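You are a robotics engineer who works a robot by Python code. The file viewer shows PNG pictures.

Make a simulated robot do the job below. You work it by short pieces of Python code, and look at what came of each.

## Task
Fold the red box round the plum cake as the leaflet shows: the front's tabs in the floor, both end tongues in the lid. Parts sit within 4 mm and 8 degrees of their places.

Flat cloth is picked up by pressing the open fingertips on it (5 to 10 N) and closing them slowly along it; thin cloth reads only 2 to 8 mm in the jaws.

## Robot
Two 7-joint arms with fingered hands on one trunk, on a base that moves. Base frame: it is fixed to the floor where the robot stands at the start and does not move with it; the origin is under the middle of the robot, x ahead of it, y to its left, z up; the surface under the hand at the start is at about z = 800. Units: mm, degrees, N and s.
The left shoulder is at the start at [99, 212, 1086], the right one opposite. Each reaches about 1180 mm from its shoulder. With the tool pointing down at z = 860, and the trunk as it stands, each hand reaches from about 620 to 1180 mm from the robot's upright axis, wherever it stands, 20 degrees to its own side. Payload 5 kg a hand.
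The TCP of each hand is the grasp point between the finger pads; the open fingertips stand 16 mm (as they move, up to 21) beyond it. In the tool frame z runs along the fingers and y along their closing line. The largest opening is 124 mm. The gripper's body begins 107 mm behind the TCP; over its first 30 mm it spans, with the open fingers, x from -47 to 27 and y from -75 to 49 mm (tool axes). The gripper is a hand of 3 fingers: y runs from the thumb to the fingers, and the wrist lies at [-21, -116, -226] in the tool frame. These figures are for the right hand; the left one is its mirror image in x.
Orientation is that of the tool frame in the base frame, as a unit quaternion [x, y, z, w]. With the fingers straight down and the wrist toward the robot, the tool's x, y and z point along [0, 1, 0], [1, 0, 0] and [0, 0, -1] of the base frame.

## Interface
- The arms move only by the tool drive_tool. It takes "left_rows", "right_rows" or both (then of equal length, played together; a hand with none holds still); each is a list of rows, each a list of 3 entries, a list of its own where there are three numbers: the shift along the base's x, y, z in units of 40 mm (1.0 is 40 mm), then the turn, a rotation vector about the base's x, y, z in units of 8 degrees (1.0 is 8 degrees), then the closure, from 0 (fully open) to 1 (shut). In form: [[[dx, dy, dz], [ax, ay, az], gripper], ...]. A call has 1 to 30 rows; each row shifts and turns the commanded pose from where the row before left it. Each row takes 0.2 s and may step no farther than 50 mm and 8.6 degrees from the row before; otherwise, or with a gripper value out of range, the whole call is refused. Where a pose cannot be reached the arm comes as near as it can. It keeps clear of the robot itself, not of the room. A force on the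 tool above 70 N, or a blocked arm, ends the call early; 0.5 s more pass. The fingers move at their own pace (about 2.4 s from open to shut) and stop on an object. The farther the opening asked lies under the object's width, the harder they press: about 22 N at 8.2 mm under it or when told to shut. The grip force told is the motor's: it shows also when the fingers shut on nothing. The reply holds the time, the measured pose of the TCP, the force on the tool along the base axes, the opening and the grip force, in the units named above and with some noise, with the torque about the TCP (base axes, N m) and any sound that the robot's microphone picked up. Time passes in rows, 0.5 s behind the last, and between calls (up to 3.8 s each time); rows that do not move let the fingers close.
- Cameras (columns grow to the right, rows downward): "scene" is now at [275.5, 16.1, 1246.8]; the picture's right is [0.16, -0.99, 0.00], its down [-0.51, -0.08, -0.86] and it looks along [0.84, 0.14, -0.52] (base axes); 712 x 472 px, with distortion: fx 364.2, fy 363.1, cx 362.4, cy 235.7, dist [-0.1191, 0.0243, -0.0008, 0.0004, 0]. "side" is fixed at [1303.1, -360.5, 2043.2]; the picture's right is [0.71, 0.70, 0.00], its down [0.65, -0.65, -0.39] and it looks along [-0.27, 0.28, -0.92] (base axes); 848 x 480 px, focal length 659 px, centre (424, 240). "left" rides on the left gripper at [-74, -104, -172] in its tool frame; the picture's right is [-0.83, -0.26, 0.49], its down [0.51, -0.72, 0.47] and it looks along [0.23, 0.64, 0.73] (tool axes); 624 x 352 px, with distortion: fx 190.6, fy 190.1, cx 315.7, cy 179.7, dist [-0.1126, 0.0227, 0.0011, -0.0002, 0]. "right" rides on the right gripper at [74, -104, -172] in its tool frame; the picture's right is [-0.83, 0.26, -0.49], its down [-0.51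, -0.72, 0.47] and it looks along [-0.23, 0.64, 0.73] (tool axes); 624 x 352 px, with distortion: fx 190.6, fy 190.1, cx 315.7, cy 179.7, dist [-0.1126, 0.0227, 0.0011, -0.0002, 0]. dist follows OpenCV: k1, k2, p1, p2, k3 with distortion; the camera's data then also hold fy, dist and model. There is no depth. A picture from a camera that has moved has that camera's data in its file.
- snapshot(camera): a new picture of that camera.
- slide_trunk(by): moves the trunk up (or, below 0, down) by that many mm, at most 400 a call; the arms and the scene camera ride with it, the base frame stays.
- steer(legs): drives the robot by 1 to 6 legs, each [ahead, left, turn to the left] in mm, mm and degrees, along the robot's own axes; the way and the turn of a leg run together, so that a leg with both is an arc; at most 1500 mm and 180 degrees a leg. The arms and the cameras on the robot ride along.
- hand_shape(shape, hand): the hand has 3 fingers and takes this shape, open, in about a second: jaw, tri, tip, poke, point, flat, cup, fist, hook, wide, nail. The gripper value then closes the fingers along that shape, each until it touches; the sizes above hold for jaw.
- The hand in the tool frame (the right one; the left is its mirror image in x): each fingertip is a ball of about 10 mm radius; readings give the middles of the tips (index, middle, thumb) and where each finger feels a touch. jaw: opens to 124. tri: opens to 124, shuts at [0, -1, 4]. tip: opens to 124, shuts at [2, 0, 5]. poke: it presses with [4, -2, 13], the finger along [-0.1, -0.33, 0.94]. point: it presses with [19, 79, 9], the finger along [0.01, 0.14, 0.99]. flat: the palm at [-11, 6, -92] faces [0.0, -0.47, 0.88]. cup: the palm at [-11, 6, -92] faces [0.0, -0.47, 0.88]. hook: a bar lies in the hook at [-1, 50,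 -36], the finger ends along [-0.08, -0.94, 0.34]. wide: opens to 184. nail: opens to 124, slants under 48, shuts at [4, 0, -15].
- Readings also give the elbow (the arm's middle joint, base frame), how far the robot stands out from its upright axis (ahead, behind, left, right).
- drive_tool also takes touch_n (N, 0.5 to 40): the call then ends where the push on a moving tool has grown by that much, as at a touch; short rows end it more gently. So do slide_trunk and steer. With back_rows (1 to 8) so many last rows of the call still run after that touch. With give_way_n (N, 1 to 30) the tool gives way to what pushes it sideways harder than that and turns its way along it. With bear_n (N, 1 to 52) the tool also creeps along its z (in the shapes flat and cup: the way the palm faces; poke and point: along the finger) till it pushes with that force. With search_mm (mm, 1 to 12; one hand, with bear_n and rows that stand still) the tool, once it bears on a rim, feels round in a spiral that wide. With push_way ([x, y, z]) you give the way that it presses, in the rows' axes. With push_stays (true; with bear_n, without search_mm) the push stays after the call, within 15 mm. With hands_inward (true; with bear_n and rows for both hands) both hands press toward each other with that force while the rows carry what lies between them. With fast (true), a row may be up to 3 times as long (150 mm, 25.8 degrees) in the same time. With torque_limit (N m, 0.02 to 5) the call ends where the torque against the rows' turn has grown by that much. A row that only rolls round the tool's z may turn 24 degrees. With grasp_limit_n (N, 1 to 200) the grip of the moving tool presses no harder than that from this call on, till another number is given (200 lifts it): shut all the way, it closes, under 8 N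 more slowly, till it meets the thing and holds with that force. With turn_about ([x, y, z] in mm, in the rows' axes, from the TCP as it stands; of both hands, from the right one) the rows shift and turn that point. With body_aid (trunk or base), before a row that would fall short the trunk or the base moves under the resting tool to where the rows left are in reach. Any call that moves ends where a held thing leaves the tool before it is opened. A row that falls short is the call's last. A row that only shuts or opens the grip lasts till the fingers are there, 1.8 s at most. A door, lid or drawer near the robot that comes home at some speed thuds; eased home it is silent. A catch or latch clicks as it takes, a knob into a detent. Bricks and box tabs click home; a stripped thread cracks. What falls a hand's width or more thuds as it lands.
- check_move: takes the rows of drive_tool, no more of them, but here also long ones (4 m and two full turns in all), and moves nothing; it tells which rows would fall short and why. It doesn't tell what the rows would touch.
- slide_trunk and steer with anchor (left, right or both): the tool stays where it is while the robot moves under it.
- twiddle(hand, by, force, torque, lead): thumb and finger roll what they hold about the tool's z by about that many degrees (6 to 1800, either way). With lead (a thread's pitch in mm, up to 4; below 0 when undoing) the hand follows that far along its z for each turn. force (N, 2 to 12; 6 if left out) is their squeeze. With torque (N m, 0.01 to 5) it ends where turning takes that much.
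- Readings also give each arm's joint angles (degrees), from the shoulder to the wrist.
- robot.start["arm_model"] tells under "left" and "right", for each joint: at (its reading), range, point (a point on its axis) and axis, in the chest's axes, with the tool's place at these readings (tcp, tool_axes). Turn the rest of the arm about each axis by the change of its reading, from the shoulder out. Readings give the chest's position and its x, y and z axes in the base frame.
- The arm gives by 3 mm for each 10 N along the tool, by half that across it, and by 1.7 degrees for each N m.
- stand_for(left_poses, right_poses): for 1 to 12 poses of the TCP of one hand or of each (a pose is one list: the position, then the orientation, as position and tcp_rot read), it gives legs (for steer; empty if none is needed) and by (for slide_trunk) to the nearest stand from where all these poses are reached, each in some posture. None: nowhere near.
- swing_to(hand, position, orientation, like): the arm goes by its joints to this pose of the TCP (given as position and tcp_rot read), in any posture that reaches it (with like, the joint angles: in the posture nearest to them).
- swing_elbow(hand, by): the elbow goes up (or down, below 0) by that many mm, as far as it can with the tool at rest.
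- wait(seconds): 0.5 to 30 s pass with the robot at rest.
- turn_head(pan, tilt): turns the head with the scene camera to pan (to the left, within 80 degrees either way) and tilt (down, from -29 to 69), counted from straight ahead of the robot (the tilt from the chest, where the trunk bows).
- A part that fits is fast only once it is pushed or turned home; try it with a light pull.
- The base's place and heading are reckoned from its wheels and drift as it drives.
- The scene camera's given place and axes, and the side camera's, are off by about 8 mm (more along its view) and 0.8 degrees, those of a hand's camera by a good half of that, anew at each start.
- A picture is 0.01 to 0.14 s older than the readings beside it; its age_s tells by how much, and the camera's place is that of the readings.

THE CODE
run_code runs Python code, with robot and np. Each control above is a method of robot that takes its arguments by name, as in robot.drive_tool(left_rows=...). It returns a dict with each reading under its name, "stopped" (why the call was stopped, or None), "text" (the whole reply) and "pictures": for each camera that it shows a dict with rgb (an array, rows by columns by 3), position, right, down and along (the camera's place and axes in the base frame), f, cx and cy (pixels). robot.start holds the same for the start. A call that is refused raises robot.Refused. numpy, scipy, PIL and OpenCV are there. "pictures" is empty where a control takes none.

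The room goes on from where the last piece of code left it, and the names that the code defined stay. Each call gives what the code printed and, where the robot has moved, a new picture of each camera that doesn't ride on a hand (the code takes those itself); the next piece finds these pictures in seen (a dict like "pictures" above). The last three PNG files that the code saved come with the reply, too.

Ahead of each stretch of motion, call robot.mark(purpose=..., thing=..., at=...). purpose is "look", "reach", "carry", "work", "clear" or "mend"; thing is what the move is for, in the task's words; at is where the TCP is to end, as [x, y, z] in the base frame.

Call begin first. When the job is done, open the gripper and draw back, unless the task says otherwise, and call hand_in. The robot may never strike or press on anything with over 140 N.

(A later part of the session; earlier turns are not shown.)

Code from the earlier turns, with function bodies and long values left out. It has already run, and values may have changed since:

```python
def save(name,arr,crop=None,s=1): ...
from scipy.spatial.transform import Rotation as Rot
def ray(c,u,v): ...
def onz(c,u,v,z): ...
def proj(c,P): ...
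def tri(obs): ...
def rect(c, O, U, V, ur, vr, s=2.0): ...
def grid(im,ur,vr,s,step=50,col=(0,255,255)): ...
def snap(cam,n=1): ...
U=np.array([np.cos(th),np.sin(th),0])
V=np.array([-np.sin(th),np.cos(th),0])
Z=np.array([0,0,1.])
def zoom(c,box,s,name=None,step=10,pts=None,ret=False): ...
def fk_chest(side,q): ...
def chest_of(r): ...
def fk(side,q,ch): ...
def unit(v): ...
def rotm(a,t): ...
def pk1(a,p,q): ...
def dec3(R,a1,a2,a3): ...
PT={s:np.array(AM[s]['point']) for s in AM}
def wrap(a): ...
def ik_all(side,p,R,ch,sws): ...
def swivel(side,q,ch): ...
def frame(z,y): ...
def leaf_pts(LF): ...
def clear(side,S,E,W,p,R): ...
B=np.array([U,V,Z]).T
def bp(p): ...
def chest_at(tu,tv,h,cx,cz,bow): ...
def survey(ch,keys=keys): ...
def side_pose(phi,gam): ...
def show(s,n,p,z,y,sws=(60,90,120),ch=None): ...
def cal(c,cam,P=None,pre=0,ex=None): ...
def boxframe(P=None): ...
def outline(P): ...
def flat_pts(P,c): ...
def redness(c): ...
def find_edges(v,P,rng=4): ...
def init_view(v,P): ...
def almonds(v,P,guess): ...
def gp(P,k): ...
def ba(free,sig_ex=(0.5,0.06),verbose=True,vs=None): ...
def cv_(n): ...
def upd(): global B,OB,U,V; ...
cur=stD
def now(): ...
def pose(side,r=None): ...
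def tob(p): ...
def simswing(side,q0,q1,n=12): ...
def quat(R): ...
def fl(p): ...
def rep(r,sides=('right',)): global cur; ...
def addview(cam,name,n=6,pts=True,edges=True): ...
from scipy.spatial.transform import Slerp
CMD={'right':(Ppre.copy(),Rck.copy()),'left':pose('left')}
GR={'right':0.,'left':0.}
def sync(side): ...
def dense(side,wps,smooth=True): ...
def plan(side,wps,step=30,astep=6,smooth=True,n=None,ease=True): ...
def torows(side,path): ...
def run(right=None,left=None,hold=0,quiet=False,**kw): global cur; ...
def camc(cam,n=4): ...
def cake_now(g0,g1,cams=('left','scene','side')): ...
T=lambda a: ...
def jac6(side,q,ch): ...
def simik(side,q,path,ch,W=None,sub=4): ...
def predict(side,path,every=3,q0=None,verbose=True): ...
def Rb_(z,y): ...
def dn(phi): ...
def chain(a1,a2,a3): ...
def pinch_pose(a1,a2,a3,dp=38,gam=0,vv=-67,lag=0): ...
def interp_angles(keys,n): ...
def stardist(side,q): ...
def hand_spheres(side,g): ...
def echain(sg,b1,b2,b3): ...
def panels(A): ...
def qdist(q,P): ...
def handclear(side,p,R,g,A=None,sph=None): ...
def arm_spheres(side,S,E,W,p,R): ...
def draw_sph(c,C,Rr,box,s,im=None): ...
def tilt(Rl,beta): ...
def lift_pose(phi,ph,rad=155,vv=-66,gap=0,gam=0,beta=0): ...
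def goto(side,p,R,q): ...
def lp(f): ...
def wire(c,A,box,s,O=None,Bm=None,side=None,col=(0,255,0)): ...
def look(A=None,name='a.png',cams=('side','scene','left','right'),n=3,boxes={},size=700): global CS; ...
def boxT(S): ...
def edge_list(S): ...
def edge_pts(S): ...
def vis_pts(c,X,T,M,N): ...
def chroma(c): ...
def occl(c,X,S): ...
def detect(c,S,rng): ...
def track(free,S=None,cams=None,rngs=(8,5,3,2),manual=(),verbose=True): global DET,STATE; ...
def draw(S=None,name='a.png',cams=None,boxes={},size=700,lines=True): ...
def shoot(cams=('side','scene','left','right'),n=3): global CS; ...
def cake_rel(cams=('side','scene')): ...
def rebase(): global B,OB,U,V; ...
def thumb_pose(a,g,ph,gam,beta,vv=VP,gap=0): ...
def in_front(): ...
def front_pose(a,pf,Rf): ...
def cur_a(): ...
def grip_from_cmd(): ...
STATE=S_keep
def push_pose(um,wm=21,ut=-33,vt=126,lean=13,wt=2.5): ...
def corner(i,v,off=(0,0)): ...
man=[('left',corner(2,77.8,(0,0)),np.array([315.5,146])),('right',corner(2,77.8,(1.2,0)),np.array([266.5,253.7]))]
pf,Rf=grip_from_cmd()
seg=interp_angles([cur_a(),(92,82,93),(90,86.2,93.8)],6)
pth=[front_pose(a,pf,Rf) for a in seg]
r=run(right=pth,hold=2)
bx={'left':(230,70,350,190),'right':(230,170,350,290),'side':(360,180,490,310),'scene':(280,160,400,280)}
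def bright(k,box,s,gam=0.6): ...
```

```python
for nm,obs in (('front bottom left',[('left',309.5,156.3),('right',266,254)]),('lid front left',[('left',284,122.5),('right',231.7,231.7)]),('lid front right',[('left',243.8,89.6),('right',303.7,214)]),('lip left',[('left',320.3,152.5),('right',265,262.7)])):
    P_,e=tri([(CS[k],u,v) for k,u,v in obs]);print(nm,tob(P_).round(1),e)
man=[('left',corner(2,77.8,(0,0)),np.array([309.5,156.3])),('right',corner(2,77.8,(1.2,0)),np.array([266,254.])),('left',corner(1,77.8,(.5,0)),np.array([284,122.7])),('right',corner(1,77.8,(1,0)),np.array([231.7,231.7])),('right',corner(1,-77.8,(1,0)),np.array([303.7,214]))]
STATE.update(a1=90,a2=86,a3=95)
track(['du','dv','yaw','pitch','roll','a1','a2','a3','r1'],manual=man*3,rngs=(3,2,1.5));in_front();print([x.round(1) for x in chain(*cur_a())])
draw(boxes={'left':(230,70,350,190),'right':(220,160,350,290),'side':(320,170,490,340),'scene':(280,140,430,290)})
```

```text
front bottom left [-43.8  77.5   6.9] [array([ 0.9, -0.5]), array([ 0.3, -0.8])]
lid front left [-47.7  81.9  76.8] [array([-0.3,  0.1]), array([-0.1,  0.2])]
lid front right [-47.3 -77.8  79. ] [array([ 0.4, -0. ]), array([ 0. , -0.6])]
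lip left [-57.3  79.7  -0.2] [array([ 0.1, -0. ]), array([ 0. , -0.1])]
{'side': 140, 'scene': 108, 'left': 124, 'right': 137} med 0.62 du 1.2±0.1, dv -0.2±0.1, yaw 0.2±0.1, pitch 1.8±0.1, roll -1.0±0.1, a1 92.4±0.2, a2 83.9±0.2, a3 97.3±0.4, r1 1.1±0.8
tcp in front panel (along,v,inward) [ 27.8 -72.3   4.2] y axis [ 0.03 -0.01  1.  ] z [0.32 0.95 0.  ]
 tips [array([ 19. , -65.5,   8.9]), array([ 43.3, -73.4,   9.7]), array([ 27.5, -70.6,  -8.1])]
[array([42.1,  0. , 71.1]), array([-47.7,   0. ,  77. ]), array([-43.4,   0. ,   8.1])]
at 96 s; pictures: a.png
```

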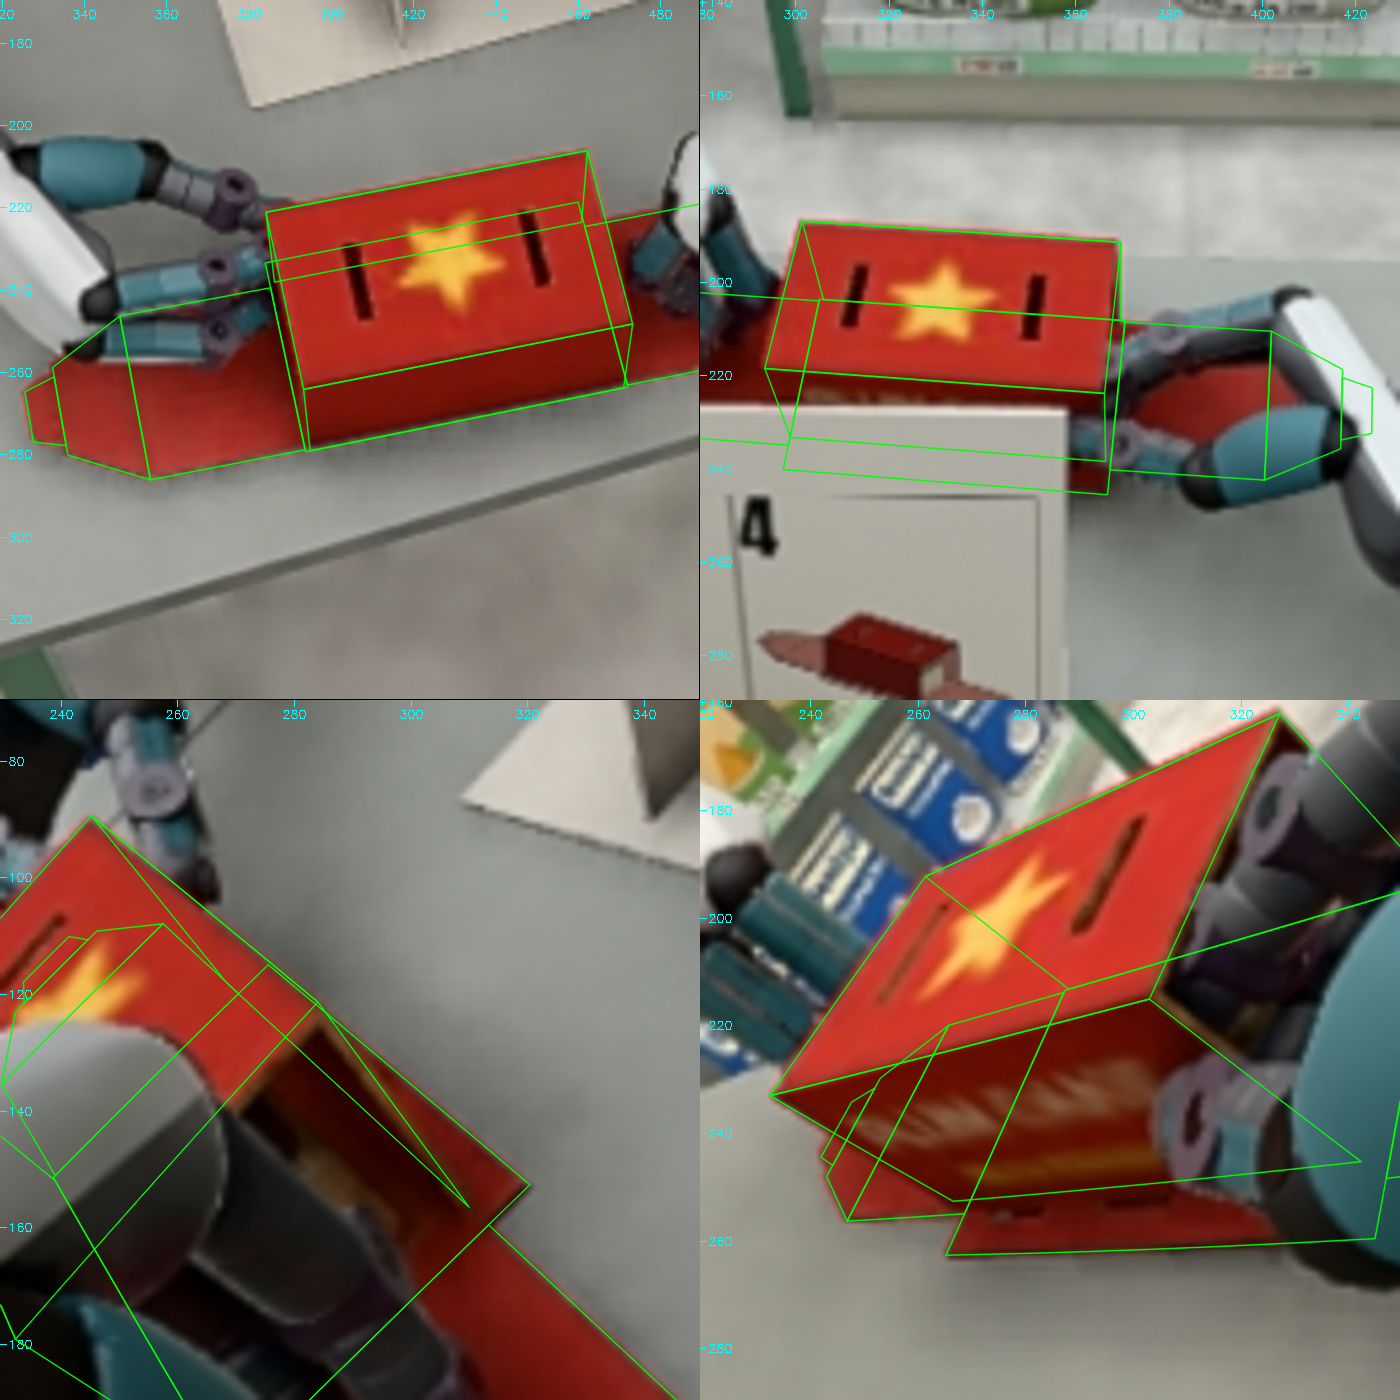

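```python
p,R=CMD['right'];Rn=rotm(V,np.radians(1.2))@R
pth=plan('right',[(p-3*Z-0.6*V-0.3*U,Rn,1.),(p-12*Z-0.8*V-0.3*U,Rn,1.)],n=9,ease=False)
r=run(right=pth,touch_n=9)
print(r['text'])
STATE.update(a1=90,a2=90,a3=90,pitch=0,roll=0,r1=0)
shoot(n=5);track(['du','dv','yaw','pitch','roll','a1','a2','a3'],rngs=(3,2,1.5));in_front();print([x.round(1) for x in chain(*cur_a())])
draw(boxes={'left':(230,70,350,190),'right':(220,160,350,290),'side':(320,170,490,340),'scene':(280,140,430,290)})
save('b.png',np.hstack([bright('left',(260,105,330,175),10),bright('right',(250,205,330,285),8.75)]))
```

```text
t 98.3 stopped: stopped in row 9 (right hand): the force on the tool changed by as much as was asked; the commanded pose now lies on the row's line, as far along as the tool got {'left_touch': [[-14.2, 23.2, 15.9], None, None], 'right_touch': [[3.3, -2.8, 2.5], [-15.9, -1.2, 5.3], [0.1, -5.1, 1.6]], 'heard': 'click, click, click'}
  right [-41.6 -72.7  46.5] z [ 0.02  0.94 -0.33] y [ 1.   -0.01  0.05] F [-1.5 -1.   5.3] open 1.1 22.5
    q [ 18  41 -45 106  34  -5  76] sw 59 clear [126.  21.] tips [[3.5, 4.2, 2.4], [-16.8, 6.1, 5.2], [0.4, -12.3, 1.5]]
    err right [0. 0. 0.] [0. 0. 0.]
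time: 98.3
left_position: [1050.7, 138.3, 820.4]
left_tcp_rot: [0.907, -0.421, 0.012, -0.024]
left_contact_force: [1.6, -1.7, 11.8]
left_still pressing with: 11
left_wrist_torque: [-0.06, 0.3, 0.01]
left_opening: 24.3
left_gripper_force: 0.0
left_shape: jaw
left_fingertips: [[-8.5, 21.8, 5.8], [15.5, 21.6, 5.2], [-0.1, -24.3, 4.5]]
left_touch: [[-14.2, 23.2, 15.9], -, -]
left_joint angles: [91.3, 44.3, -113.6, 82.6, 126.6, -54.7, -95.1]
left_elbow: [968.2, 524.4, 1281.1]
right_position: [884.7, -28.7, 846.6]
right_tcp_rot: [0.707, 0.405, 0.518, -0.261]
right_contact_force: [-1.8, -0.1, 5.3]
right_wrist_torque: [0.02, -0.01, 0.0]
right_opening: 1.1
right_gripper_force: 22.5
right_shape: jaw
right_fingertips: [[3.5, 4.2, 2.4], [-16.8, 6.1, 5.2], [0.4, -12.3, 1.5]]
right_touch: [[3.3, -2.8, 2.5], [-15.9, -1.2, 5.3], [0.1, -5.1, 1.6]]
right_joint angles: [18.4, 41.2, -45.2, 106.4, 33.6, -4.6, 75.8]
right_elbow: [253.5, -269.5, 989.9]
right joints allow a turn about the tool's z of: [150.0, -360.0]
trunk travel left (down, up): [-544.0, 20.0]
robot x, y, heading: [399.6, 225.3, -26.4]
stands out: [747.0, 260.0, 614.0, 604.0]
chest position: [397.5, 225.9, 1364.9]
chest axes: [[0.8766, -0.4387, -0.1979], [0.4476, 0.8942, 0.0004], [0.1768, -0.0889, 0.9802]]
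head pan, tilt: [0.1, 57.9]
heard: click, click, click
stopped in row 9 (right hand): the force on the tool changed by as much as was asked; the commanded pose now lies on the row's line, as far along as the tool got
{'side': 142, 'scene': 110, 'left': 127, 'right': 134} med 0.59 du 1.3±0.2, dv -0.6±0.2, yaw 0.3±0.1, pitch 0.3±0.1, roll -0.0±0.1, a1 93.1±0.2, a2 85.7±0.3, a3 172.8±8.2
tcp in front panel (along,v,inward) [  9.5 -71.8 -25.4] y axis [ 0.98 -0.01  0.19] z [ 0.08  0.94 -0.32]
 tips [array([ 13.2, -68.5, -22.1]), array([ 18.8, -72.5, -41.5]), array([ -2.5, -70.1, -27.8])]
[array([41.2,  0. , 71.1]), array([-48.8,   0. ,  72.9]), array([19.5,  0. , 62.9])]
at 98 s; pictures: scene, side, a.png, b.png
```

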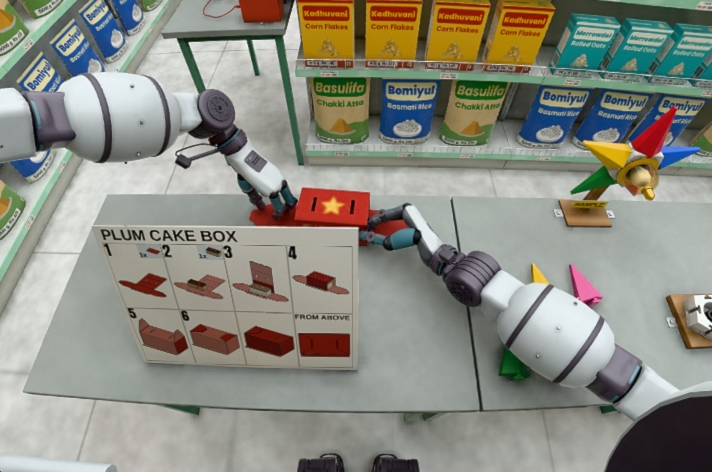

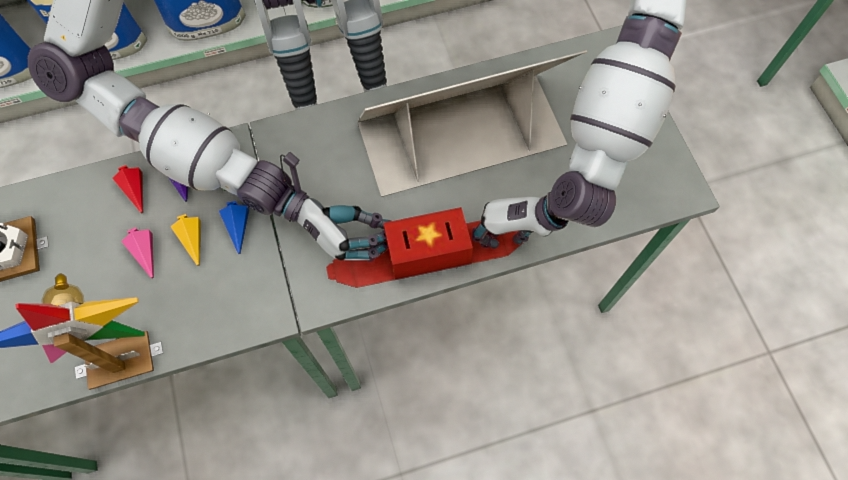

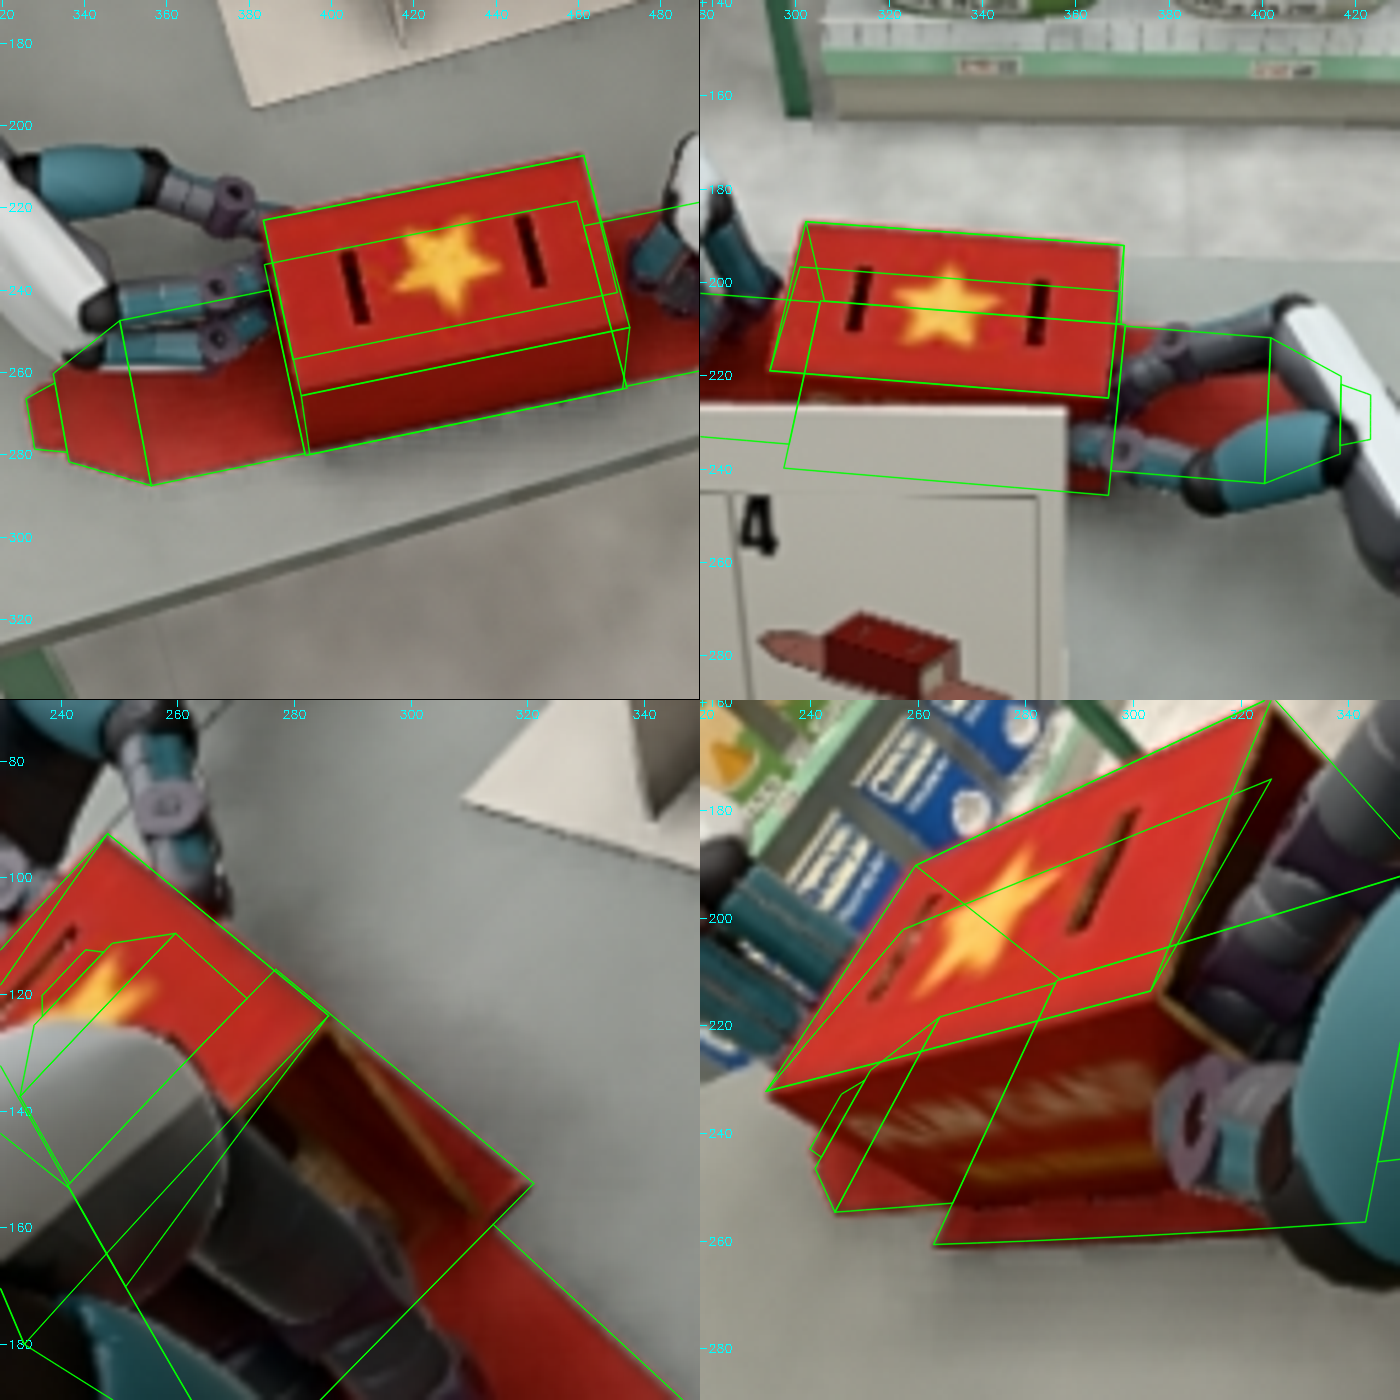

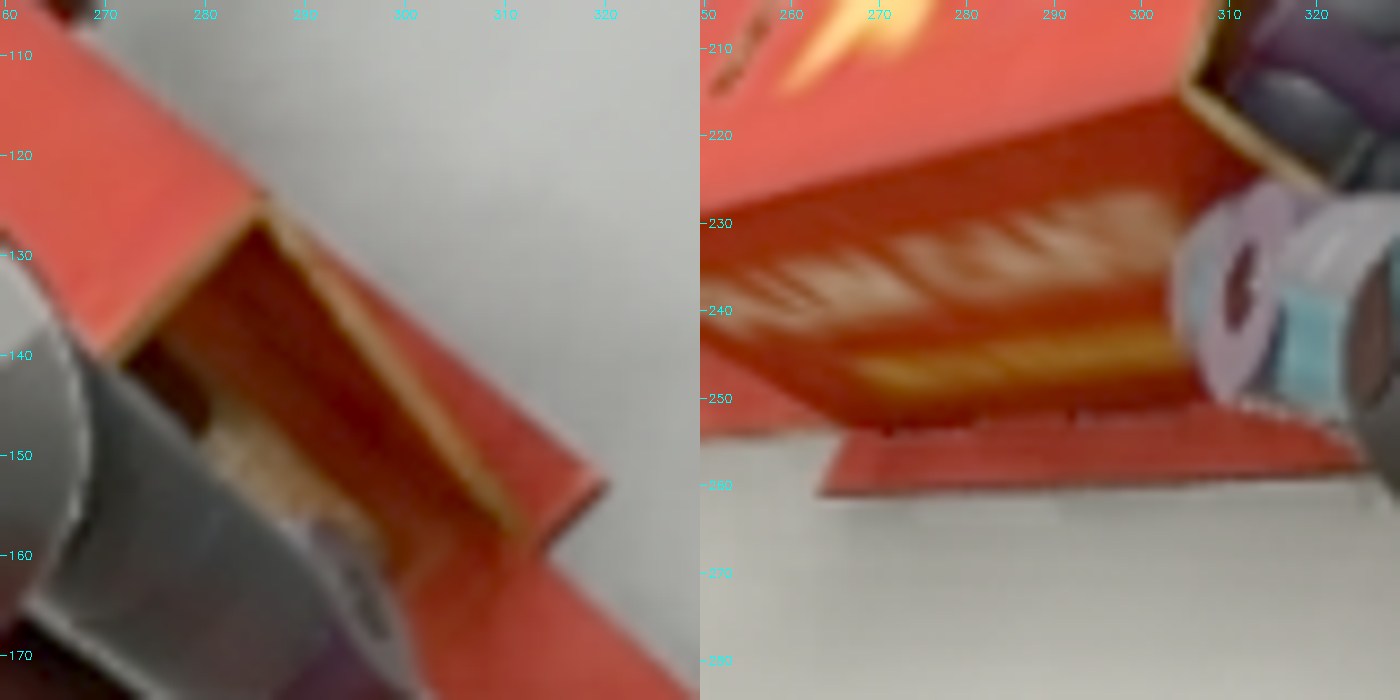

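```python
STATE.update(a1=93,a2=87,a3=93,pitch=0,roll=0);rebase()
p,R=CMD['right']
pth=[(p-2*U+1*Z-1*V,R,0.955),(p-4*U+1.5*Z-3*V,R,0.955),(p-4.5*U+1.5*Z-7*V,R,0.955),(p-4.5*U+2*Z-14*V,R,0.955),(p-4.5*U+5*Z-26*V,R,0.955),(p-4.5*U+14*Z-42*V,R,0.93),(p-4.5*U+25*Z-55*V,R,0.9)]
predict('right',pth,2)
robot.mark(purpose="clear",thing="red box",at=fl(pth[-1][0]))
r=run(right=pth)
STATE.update(a1=88,a2=92,a3=88)
shoot(n=5);track(['du','dv','yaw','a1','a2'],rngs=(5,3,2,1.5))
draw(boxes={'left':(230,70,350,190),'right':(200,140,350,290),'side':(320,170,490,340),'scene':(280,140,430,290)})
save('b.png',np.hstack([bright('left',(260,105,330,175),10),bright('right',(240,170,340,270),7)]))
```

```text
0 [-45. -73.  47.] [ 18  41 -45 107  34  -5  76] sw 58 [125.  23.]  
2 [-48. -79.  48.] [ 18  42 -45 107  34  -4  76] sw 60 [130.  24.]  
4 [-48. -98.  51.] [ 18  45 -45 108  35  -3  77] sw 63 [146.  27.]  
6 [ -48. -127.   71.] [ 18  49 -45 110  36  -2  78] sw 69 [171.  47.]  
rows 7 worst leaf,table,joint [125.  23.  34.]
t 100.2 stopped: None {'left_touch': [[-13.1, 22.0, 17.6], None, None]}
  right [ -49.1 -126.8   68.4] z [ 0.03  0.94 -0.34] y [ 1.   -0.02  0.05] F [ 0.   0.5 -0.5] open 11.4 0.1
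    q [ 18  49 -44 110  36  -2  77] sw 68 clear [170.  47.] tips [[8.0, 15.6, 4.7], [-16.3, 15.7, 4.5], [-0.6, -16.8, 3.5]]
    err right [-1.3 -0.  -3.1] [-0.5 -0.1 -0.1]
{'side': 152, 'scene': 144, 'left': 98, 'right': 134} med 0.56 du -2.2±0.1, dv -0.4±0.2, yaw -1.0±0.0, a1 93.6±0.1, a2 84.7±0.2
at 100 s; pictures: scene, side, a.png, b.png
```

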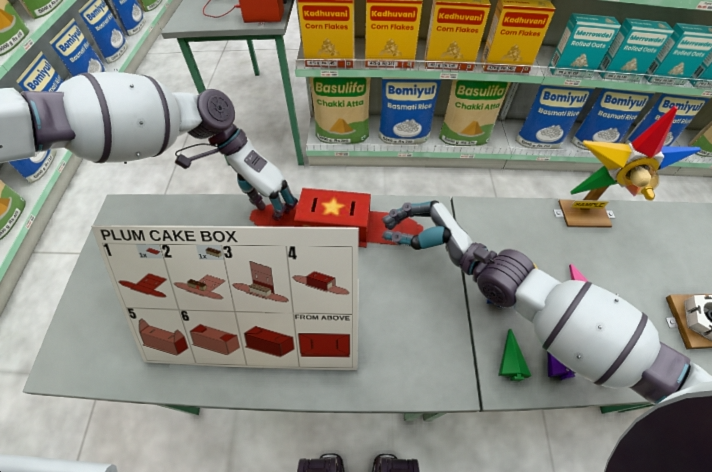

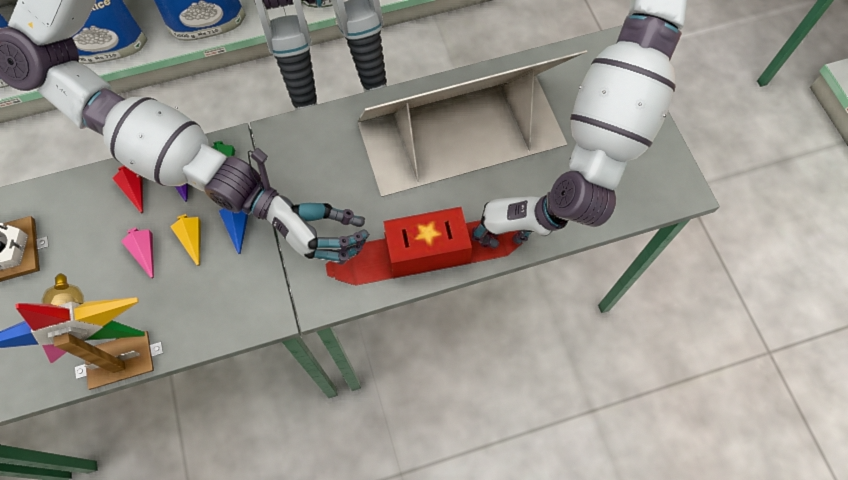

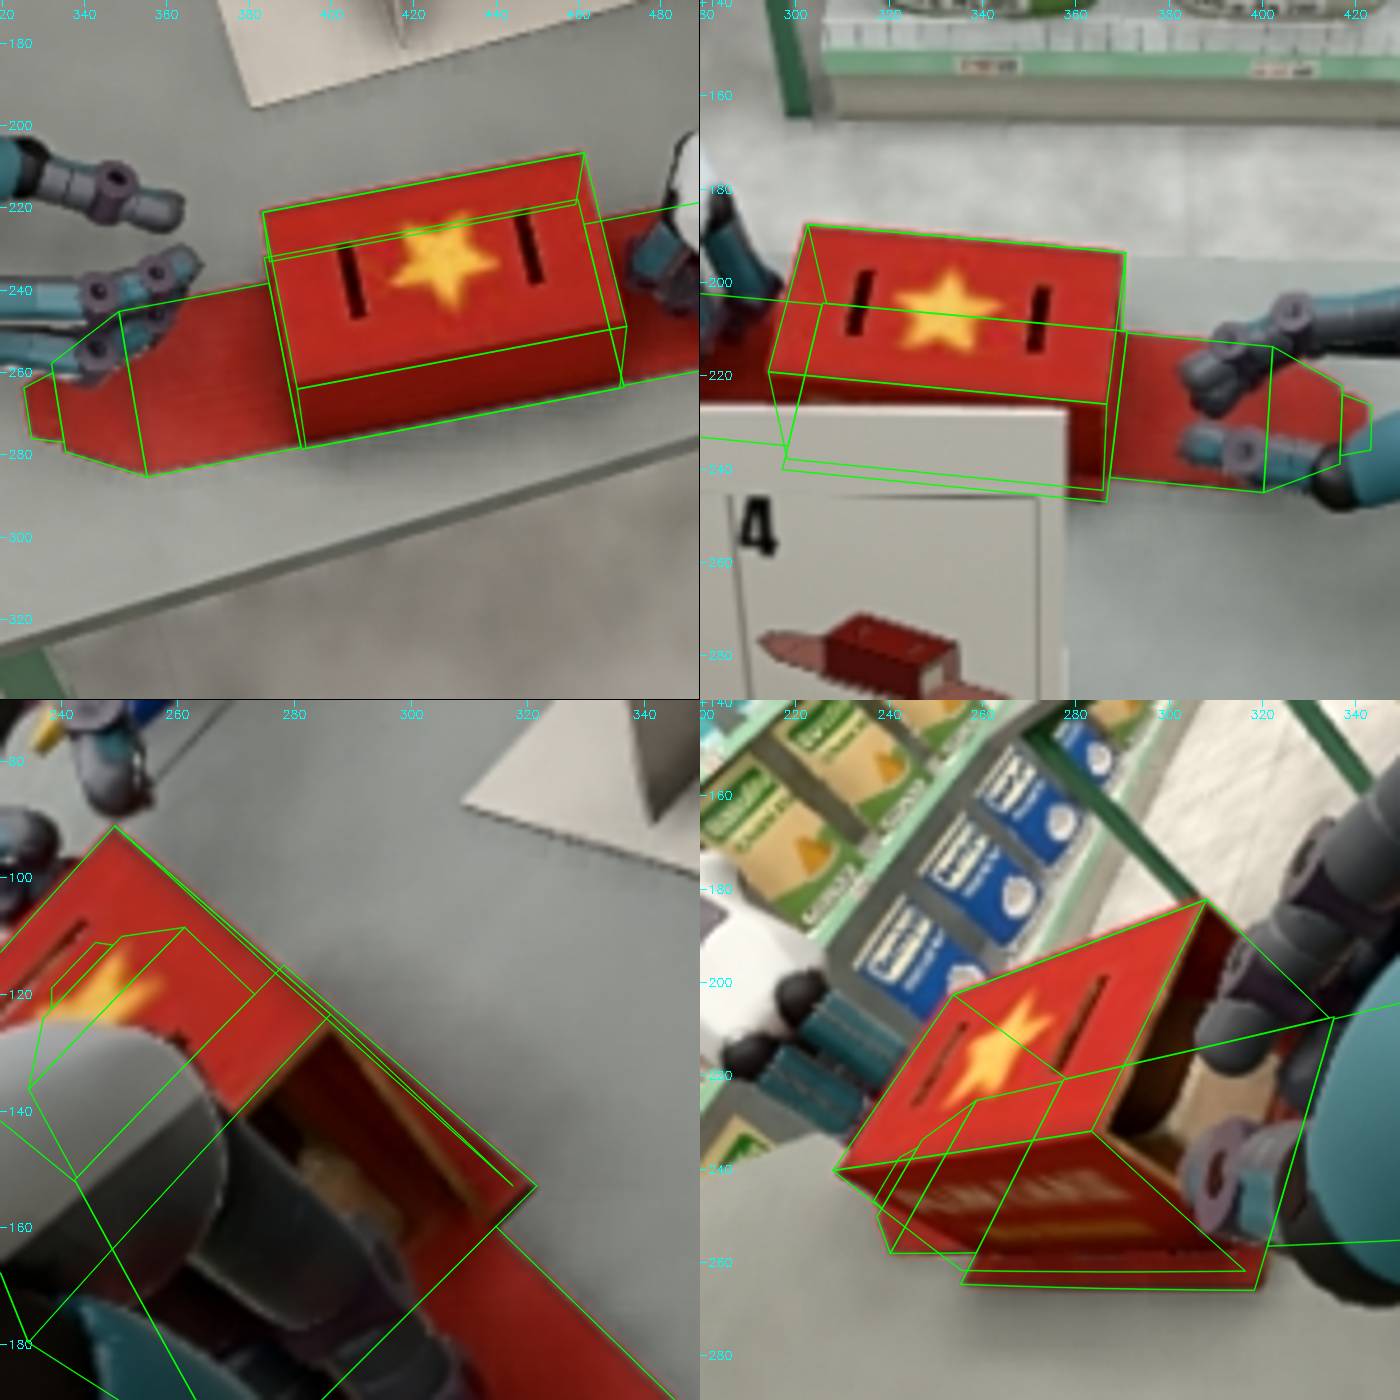

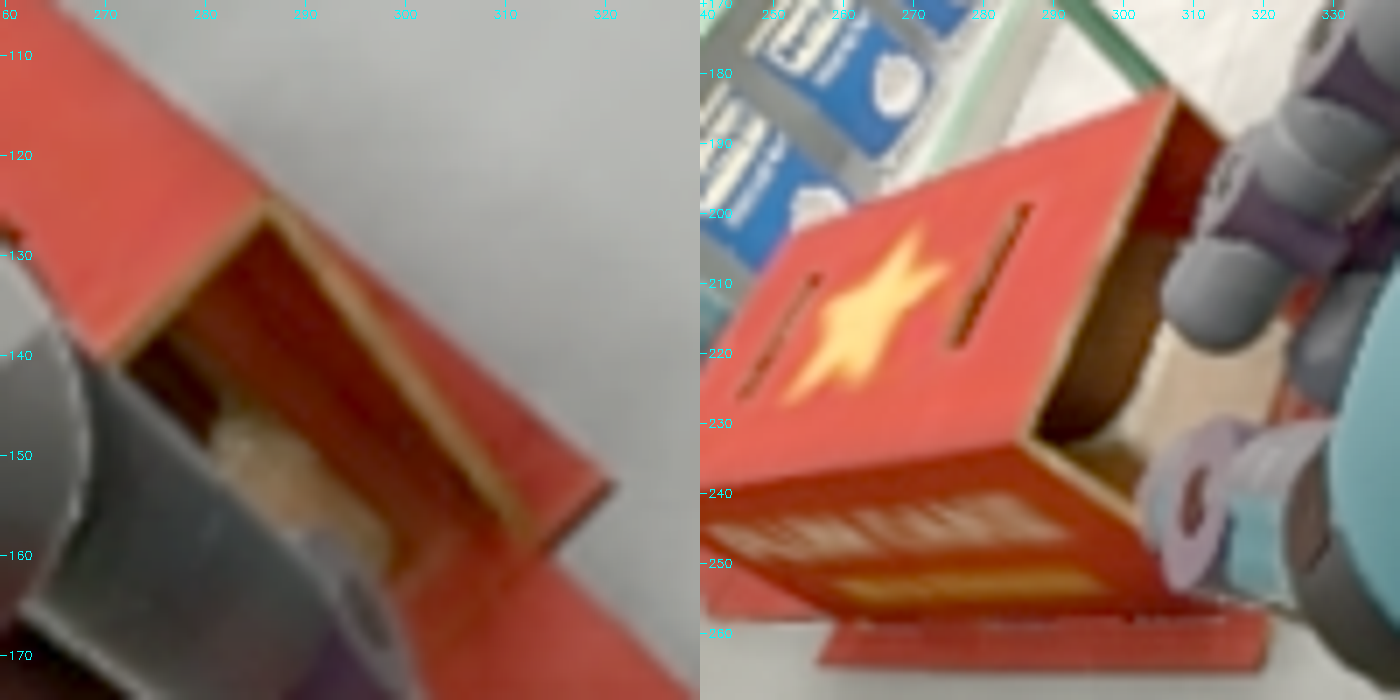

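```python
STATE.update(a2=180-STATE['a1'],a3=STATE['a1']);rebase()
def endR(side,tiltdeg,yaw=0):
    sg=-1 if side=='right' else 1;t=np.radians(tiltdeg)
    return rotm(Z,np.radians(yaw))@frame([0,-sg*np.sin(t),-np.cos(t)],[0,-sg*np.cos(t),np.sin(t)])
def thumb_c(g): return np.array([0,-(10.8+61*(1-g)),2.2+2.2*min(1,g/0.6)])
def thumb_nail(g):
    a=np.radians(27*g);d=np.array([0,np.sin(a),np.cos(a)]);b=np.array([0,-np.cos(a),np.sin(a)]);return thumb_c(g)+8.3*b+9*d
def at_pt(side,pt_tool,s,w,tiltdeg,g,u=0):
    sg=-1 if side=='right' else 1;Rl=endR(side,tiltdeg);return bp(np.array([u,sg*s,w])-Rl@pt_tool),B@Rl,g
gs=0.5;ts_=38
pre=at_pt('right',thumb_nail(gs),219,35,ts_,gs)
sync('right');p,R=CMD['right'];mid=Slerp([0,1],Rot.from_matrix([R,pre[1]]))
pth=plan('right',[(bp([-40,-165,100]),mid(.3).as_matrix(),0.75),(bp([-12,-190,95]),mid(.8).as_matrix(),0.55),pre],step=22,astep=6.5)
qs,w=predict('right',pth,2)
print([handclear('right',*x,STATE) for x in pth[::3]])
more=[at_pt('right',thumb_nail(gs),213,0,ts_,gs)]+[at_pt('right',thumb_nail(gs),80+125*np.cos(np.radians(f)),125*np.sin(np.radians(f)),ts_,gs) for f in range(0,71,10)]
predict('right',more,2,q0=qs[-1]);
```

```text
0 [ -45. -134.   75.] [ 20  52 -48 110  36   1  77] sw 73 [177.  51.]  
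2 [ -44. -147.   88.] [ 28  57 -56 110  34   7  77] sw 81 [193.  61.]  
4 [ -42. -160.   99.] [ 37  60 -66 108  28  13  78] sw 89 [171.  72.]  
6 [ -36. -171.  100.] [ 46  61 -74 105  19  20  79] sw 94 [139.  77.]  
8 [ -27. -180.   99.] [ 53  61 -80 102   9  27  79] sw 96 [105.  84.]  
10 [ -18. -187.   97.] [ 58  60 -83  98   0  33  77] sw 97 [74. 95.]  
12 [ -11. -190.   95.] [ 62  59 -85  96  -7  37  74] sw 97 [ 52. 106.]  
14 [  -5. -191.   86.] [ 64  58 -86  94 -12  40  71] sw 97 [ 40. 110.]  
16 [   0. -191.   76.] [ 65  57 -87  93 -16  42  68] sw 97 [ 35. 110.]  
rows 17 worst leaf,table,joint [35. 51. 34.]
[{'lid': 38, 'front': 43, 'rwall': 48, 'table': 50}, {'lid': 62, 'front': 66, 'rwall': 72, 'rflap': 72}, {'table': 75, 'rflap': 76, 'rwall': 77, 'lid': 77}, {'table': 66, 'rflap': 66, 'rtongue': 67, 'rwall': 76}, {'rtongue': 56, 'table': 57, 'rflap': 59, 'rwall': 78}, {'rtongue': 42, 'table': 43, 'rflap': 48, 'rwall': 72}]
0 [  -0. -185.   41.] [ 62  54 -87  89 -16  42  65] sw 97 [61. 75.]  
2 [  -0. -175.   62.] [ 64  55 -87  92 -16  41  67] sw 96 [53. 97.]  
4 [  -0. -160.  103.] [ 68  56 -88  96 -17  38  71] sw 95 [ 47. 138.]  
6 [  -0. -132.  136.] [ 71  55 -89  99 -19  35  76] sw 94 [ 67. 171.]  
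8 [ -0. -95. 158.] [ 74  53 -91 101 -20  31  79] sw 93 [ 98. 193.]  
rows 9 worst leaf,table,joint [46. 75. 43.]
at 100 s; pictures: none, as the robot has not moved
```

```python
ch=chest_of(cur)
def tongue_pinch(side,b1,b2,b3,g=1.,d=9.5,lag=0,u=None):
    sg=-1 if side=='right' else 1;e=echain(sg,b1,b2,b3);psi=b1+b2+b3;t=unit(e[3]-e[2]);Rl=endR(side,90-psi-lag)
    c=e[2]+d*t;c[0]=0;return bp(c-Rl@[4*sg,-2,3.5]),B@Rl,g
test=[pre,more[0],more[4],more[-1]]+[tongue_pinch('right',50,0,b) for b in(0,30,60,90,105)]+[at_pt('right',thumb_nail(0),s,w,t,0) for s,w,t in((150,60,35),(90,105,25),(55,80,20))]
for sw in (30,45,60,75,90):
    print(sw)
    for br in(1,-1):
        o=[]
        for P_,R_,g in test:
            s=[x for x in ik_all('right',P_,R_,ch,[sw]) if x[1][5]*br>0]
            o.append('%d/%d/%d'%(*clear('right',ch[0]+ch[1]@PT['right'][1],s[0][3],s[0][4],P_,R_),s[0][2]) if s else '-')
        print('  ',br,' '.join(o))
for sw in(45,60):
  for x in ik_all('right',*pre[:2],ch,[sw]): print(sw,x[1].round())
  for x in ik_all('right',*test[7][:2],ch,[sw]): print(sw,x[1].round())
```

```text
30
   1 35/72/34 60/67/35 46/72/37 103/75/42 50/71/38 130/81/27 128/98/8 - - 110/70/42 130/85/41 100/86/39
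   -1 35/72/34 60/67/35 46/72/37 103/75/42 50/71/37 130/81/27 128/98/8 - - 110/70/42 130/85/41 100/86/40
45
   1 35/107/45 60/75/46 46/112/47 103/122/42 50/109/48 130/130/39 128/141/18 - - 110/115/45 130/134/40 100/133/36
   -1 35/107/45 60/75/46 46/112/47 103/122/42 50/109/48 130/130/39 128/141/18 - - 110/115/45 130/134/41 100/133/44
60
   1 35/110/51 60/75/54 46/137/47 103/183/42 50/124/48 122/165/39 128/141/20 78/95/5 - 110/161/45 130/198/40 100/184/34
   -1 35/110/43 60/75/42 46/137/44 103/183/42 50/124/42 122/165/39 128/141/28 78/95/5 - 110/161/45 130/198/41 100/184/44
75
   1 35/110/51 60/75/54 46/137/47 102/192/42 50/124/48 116/165/39 128/141/15 78/95/7 80/68/3 101/161/45 130/214/41 100/184/34
   -1 35/110/28 60/75/27 46/137/29 102/192/32 50/124/26 116/165/39 128/141/39 78/95/14 80/68/3 101/161/35 130/214/41 100/184/44
90
   1 35/110/51 60/75/54 46/137/47 97/192/42 50/124/48 117/165/39 128/141/12 78/95/2 80/68/2 92/161/45 130/214/41 100/184/40
   -1 35/110/9 60/75/9 46/137/9 97/192/9 50/124/6 117/165/39 128/141/39 78/95/25 80/68/12 92/161/13 130/214/41 100/184/44
45 [ 24.  34. -18.  93. 108. -69. -79.]
45 [ 24.  34. -18.  93. -72.  69. 101.]
60 [ 30.  44. -33.  93. 121. -59. -84.]
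60 [ 30.  44. -33.  93. -59.  59.  96.]
60 [  63.   23.  -67.   95.   50. -110.  -22.]
60 [  63.   23.  -67.   95. -130.  110.  158.]
at 100 s; pictures: none, as the robot has not moved
```

```python
def chainpath(side,start,wps,**k):
    sv=CMD[side],GR[side];CMD[side]=(start[0],start[1]);GR[side]=start[2];o=plan(side,wps,ease=False,**k);CMD[side],GR[side]=sv;return o
def endseq(side):
    pre=at_pt(side,thumb_nail(gs),216,22,ts_,gs)
    w=[at_pt(side,thumb_nail(gs),213,0,ts_,gs)]+[at_pt(side,thumb_nail(gs),80+125*np.cos(np.radians(f)),125*np.sin(np.radians(f)),ts_,gs) for f in range(0,71,10)]
    w+=[at_pt(side,thumb_nail(gs),190,110,42,gs),at_pt(side,thumb_nail(gs),205,30,48,gs)]+[tongue_pinch(side,40,0,b) for b in(0,30,60,90,100,60)]
    w+=[at_pt(side,thumb_nail(0),s,w,t,0) for s,w,t in((200,110,20),(200,35,35),(150,60,35),(90,105,25),(55,80,20))]
    return pre,chainpath(side,pre,w,step=30,astep=8)
pre,seq=endseq('right')
for sw in(60,70,80,90,100):
    for x in ik_all('right',*pre[:2],ch,[sw]):
        qs,w=predict('right',seq,q0=x[1],verbose=False);print(sw,x[1].round(),w.round(),qs[-1].round())
```

```text
60 [ 30.  43. -34.  91. 121. -59. -86.] [27. 70. 13.] [ 51.  32. -55. 100.  85. -52. -43.]
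60 [ 30.  43. -34.  91. -59.  59.  94.] [27. 70. 11.] [ 51.  32. -55. 100. -95.  51. 137.]
70 [ 37.  48. -45.  91. 130. -53. -91.] [27. 70. 20.] [ 61.  36. -69. 100.  92. -42. -42.]
70 [ 37.  48. -45.  91. -50.  53.  89.] [27. 70.  7.] [ 61.  36. -69. 100. -88.  42. 138.]
80 [ 45.  52. -59.  91. 142. -48. -98.] [27. 70. 14.] [ 75.  39. -88. 100. 104. -29. -45.]
80 [ 45.  52. -59.  91. -38.  48.  82.] [27. 70.  3.] [ 75.  39. -88. 100. -76.  29. 135.]
90 [  56.   55.  -75.   91.  154.  -44. -107.] [27. 70.  1.] [  90.   37. -109.  100.  128.  -18.  -60.]
90 [ 56.  55. -75.  91. -26.  44.  73.] [27. 70. -0.] [  90.   37. -109.  100.  -52.   18.  120.]
100 [ 68.  56. -92.  91. -11.  41.  63.] [ 27.  70. -21.] [  98.   34. -119.  100.  -26.   13.   99.]
at 100 s; pictures: none, as the robot has not moved
```

```python
pre=at_pt('right',thumb_nail(gs),216,38,34,gs)
qpre=[x[1] for x in ik_all('right',*pre[:2],ch,[71]) if x[1][5]<0][0];print(qpre.round())
q0=np.array(cur['right_joint angles'])
for t in np.linspace(0,1,11):
    q=q0+(qpre-q0)*t;p_,R_,pts,_=fk('right',q,ch);print(tob(p_).round(),np.round(clear('right',pts[1],pts[3],pts[5],p_,R_)),handclear('right',p_,R_,0.9,STATE))
```

```text
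[ 39.  50. -47.  95. 126. -51. -85.]
[ -44. -126.   69.] [169.  47.] {'lid': 30, 'front': 35, 'rwall': 42, 'table': 44}
[ -29. -136.   47.] [168.  51.] {'rwall': 20, 'table': 23, 'rflap': 24, 'lid': 41}
[ -20. -147.   27.] [172.  51.] {'rwall': 2, 'rflap': 3, 'table': 5, 'rtongue': 26}
[ -15. -157.   12.] [177.  48.] {'rflap': -11, 'table': -9, 'rwall': -7, 'rtongue': 15}
[ -13. -166.    3.] [157.  47.] {'rflap': -11, 'table': -10, 'rwall': -4, 'rtongue': 6}
[ -13. -174.   -0.] [137.  50.] {'rflap': -10, 'table': -10, 'rwall': -7, 'rtongue': 0}
[ -14. -180.    3.] [117.  58.] {'table': -10, 'rflap': -7, 'rwall': -2, 'rtongue': -2}
[ -13. -185.   12.] [97. 71.] {'rflap': -7, 'table': -6, 'rtongue': -5, 'rwall': 7}
[ -11. -187.   27.] [77. 88.] {'rtongue': 6, 'rflap': 7, 'table': 8, 'rwall': 20}
[  -7. -187.   49.] [ 56. 106.] {'rtongue': 26, 'rflap': 26, 'table': 28, 'rwall': 41}
[  -0. -185.   77.] [ 37. 127.] {'rtongue': 52, 'rflap': 52, 'table': 54, 'rwall': 64}
at 100 s; pictures: none, as the robot has not moved
```

```python
def jointlike(side,q1,end,n,bump=(0,0,25),q0=None,start=None,pw=1.0):
    q0=np.array(cur[side+'_joint angles']) if q0 is None else q0;ch=chest_of(cur);start=start or (*CMD[side],GR[side]);out=[]
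    R0=fk(side,q0,ch)[1];R1=fk(side,q1,ch)[1];e0=Rot.from_matrix(start[1]@R0.T).as_rotvec();e1=Rot.from_matrix(end[1]@R1.T).as_rotvec()
    for x in np.linspace(0,1,n+1)[1:]:
        t=x-0.35*np.sin(2*np.pi*x)/(2*np.pi);R=Rot.from_rotvec(e0*(1-t)+e1*t).as_matrix()@fk(side,q0+(q1-q0)*t,ch)[1]
        out.append((start[0]+(end[0]-start[0])*t**pw+B@np.array(bump)*np.sin(np.pi*t),R,start[2]+(end[2]-start[2])*t))
    return out
def maxstep(side,pth):
    rows=np.array([r[0]+r[1] for r in torows(side,pth)]);return (np.linalg.norm(rows[:,:3],axis=1).max()*40).round(1),(np.linalg.norm(rows[:,3:],axis=1).max()*8).round(1)
for bump in((0,0,25),(0,20,15)):
  for pw in(1,1.6):
    pth=jointlike('right',qpre,pre,22,bump,pw=pw);print(bump,pw,maxstep('right',pth));qs,w=predict('right',pth,7)
    print(min(min(handclear('right',*x,STATE).values()) for x in pth))
```

```text
(0, 0, 25) 1 (np.float64(5.0), np.float64(6.3))
0 [ -43. -129.   71.] [ 17  49 -43 111  35  -5  76] sw 68 [166.  57.]  
7 [ -30. -146.   92.] [ 38  58 -59 116  39 -18  62] sw 80 [150. 130.]  
12 [ -17. -163.   97.] [ 73  61 -95 110 100 -12  -9] sw 98 [109. 152.] JUMP 
14 [ -12. -170.   93.] [ 63  59 -82 106 117 -22 -39] sw 91 [ 84. 152.]  
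21 [   0. -185.   77.] [ 48  54 -61  95 136 -45 -91] sw 81 [ 37. 127.]  
rows 22 worst leaf,table,joint [37. 57. 28.]
33
(0, 0, 25) 1.6 (np.float64(5.5), np.float64(6.3))
0 [ -44. -127.   71.] [ 17  49 -43 112  35  -5  76] sw 68 [164.  57.]  
7 [ -37. -137.   91.] [ 36  57 -57 117  38 -19  63] sw 78 [139. 129.]  
14 [ -18. -162.   92.] [ 63  59 -82 107 114 -22 -36] sw 91 [ 93. 151.]  
21 [   0. -185.   77.] [ 47  54 -60  95 135 -46 -91] sw 80 [ 37. 127.]  
rows 22 worst leaf,table,joint [37. 57. 27.]
31
(0, 20, 15) 1 (np.float64(5.8), np.float64(6.3))
0 [ -43. -127.   70.] [ 17  49 -43 111  35  -5  76] sw 68 [164.  56.]  
7 [ -30. -129.   84.] [ 37  56 -58 115  38 -19  63] sw 77 [134. 122.]  
12 [ -17. -145.   87.] [  76   58 -100  110   95   -9   -3] sw 99 [122. 143.] JUMP 
14 [ -12. -155.   86.] [ 64  58 -84 106 115 -21 -37] sw 91 [ 96. 145.]  
21 [   0. -185.   77.] [ 48  54 -61  95 136 -45 -91] sw 81 [ 37. 127.]  
rows 22 worst leaf,table,joint [37. 56. 28.]
29
(0, 20, 15) 1.6 (np.float64(7.0), np.float64(6.3))
0 [ -44. -126.   70.] [ 17  49 -43 111  35  -5  76] sw 67 [162.  56.]  
7 [ -37. -120.   82.] [ 35  54 -57 116  36 -20  63] sw 75 [124. 120.]  
13 [ -21. -141.   86.] [ 70  58 -91 109 105 -15 -20] sw 95 [119. 143.] JUMP 
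14 [ -18. -147.   85.] [ 64  58 -84 107 113 -20 -35] sw 91 [105. 144.]  
21 [   0. -185.   77.] [ 47  54 -60  95 136 -46 -91] sw 80 [ 37. 127.]  
rows 22 worst leaf,table,joint [37. 56. 28.]
21
at 100 s; pictures: none, as the robot has not moved
```

```python
def jointlike(side,q1,end,n,bump=(0,0,25),q0=None,start=None,pw=1.0,qb=None):
    q0=np.array(cur[side+'_joint angles']) if q0 is None else q0;ch=chest_of(cur);start=start or (*CMD[side],GR[side]);out=[];qb=np.zeros(7) if qb is None else np.array(qb,float)
    R0=fk(side,q0,ch)[1];R1=fk(side,q1,ch)[1];e0=Rot.from_matrix(start[1]@R0.T).as_rotvec();e1=Rot.from_matrix(end[1]@R1.T).as_rotvec()
    for x in np.linspace(0,1,n+1)[1:]:
        t=x-0.35*np.sin(2*np.pi*x)/(2*np.pi);R=Rot.from_rotvec(e0*(1-t)+e1*t).as_matrix()@fk(side,q0+(q1-q0)*t+qb*np.sin(np.pi*t),ch)[1]
        out.append((start[0]+(end[0]-start[0])*t**pw+B@np.array(bump)*np.sin(np.pi*t),R,start[2]+(end[2]-start[2])*t))
    return out
best=None
for j6 in(0,-10,-20):
  for j5 in(0,15):
    for j1 in (0,-10):
        pth=jointlike('right',qpre,pre,22,(0,0,18),qb=[j1,0,0,0,j5,j6,0]);qs,w=predict('right',pth,verbose=False);jm=np.abs(np.diff(qs,axis=0)).max()
        hc=min(min(handclear('right',*x,STATE).values()) for x in pth[::2])
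        print(j6,j5,j1,maxstep('right',pth),w.round(),'jump %.0f'%jm,'sw %.0f'%swivel('right',qs[-1],ch),hc)
```

```text
0 0 0 (np.float64(4.6), np.float64(6.3)) [37. 56. 27.] jump 31 sw 81 33
0 0 -10 (np.float64(4.6), np.float64(6.7)) [37. 58. 29.] jump 15 sw 75 33
0 15 0 (np.float64(4.6), np.float64(7.1)) [37. 55. 12.] jump 20 sw 123 33
0 15 -10 (np.float64(4.6), np.float64(7.8)) [37. 57. 30.] jump 20 sw 71 33
-10 0 0 (np.float64(4.6), np.float64(6.8)) [37. 60. 28.] jump 14 sw 74 33
-10 0 -10 (np.float64(4.6), np.float64(7.1)) [37. 62. 28.] jump 12 sw 70 33
-10 15 0 (np.float64(4.6), np.float64(7.3)) [37. 59. 30.] jump 20 sw 72 33
-10 15 -10 (np.float64(4.6), np.float64(7.9)) [36. 61. 30.] jump 14 sw 68 33
-20 0 0 (np.float64(4.6), np.float64(7.4)) [36. 64. 28.] jump 13 sw 70 33
-20 0 -10 (np.float64(4.6), np.float64(7.6)) [35. 66. 28.] jump 11 sw 67 33
-20 15 0 (np.float64(4.6), np.float64(7.7)) [35. 63. 29.] jump 14 sw 68 33
-20 15 -10 (np.float64(4.6), np.float64(8.3)) [33. 65. 29.] jump 12 sw 65 33
at 100 s; pictures: none, as the robot has not moved
```

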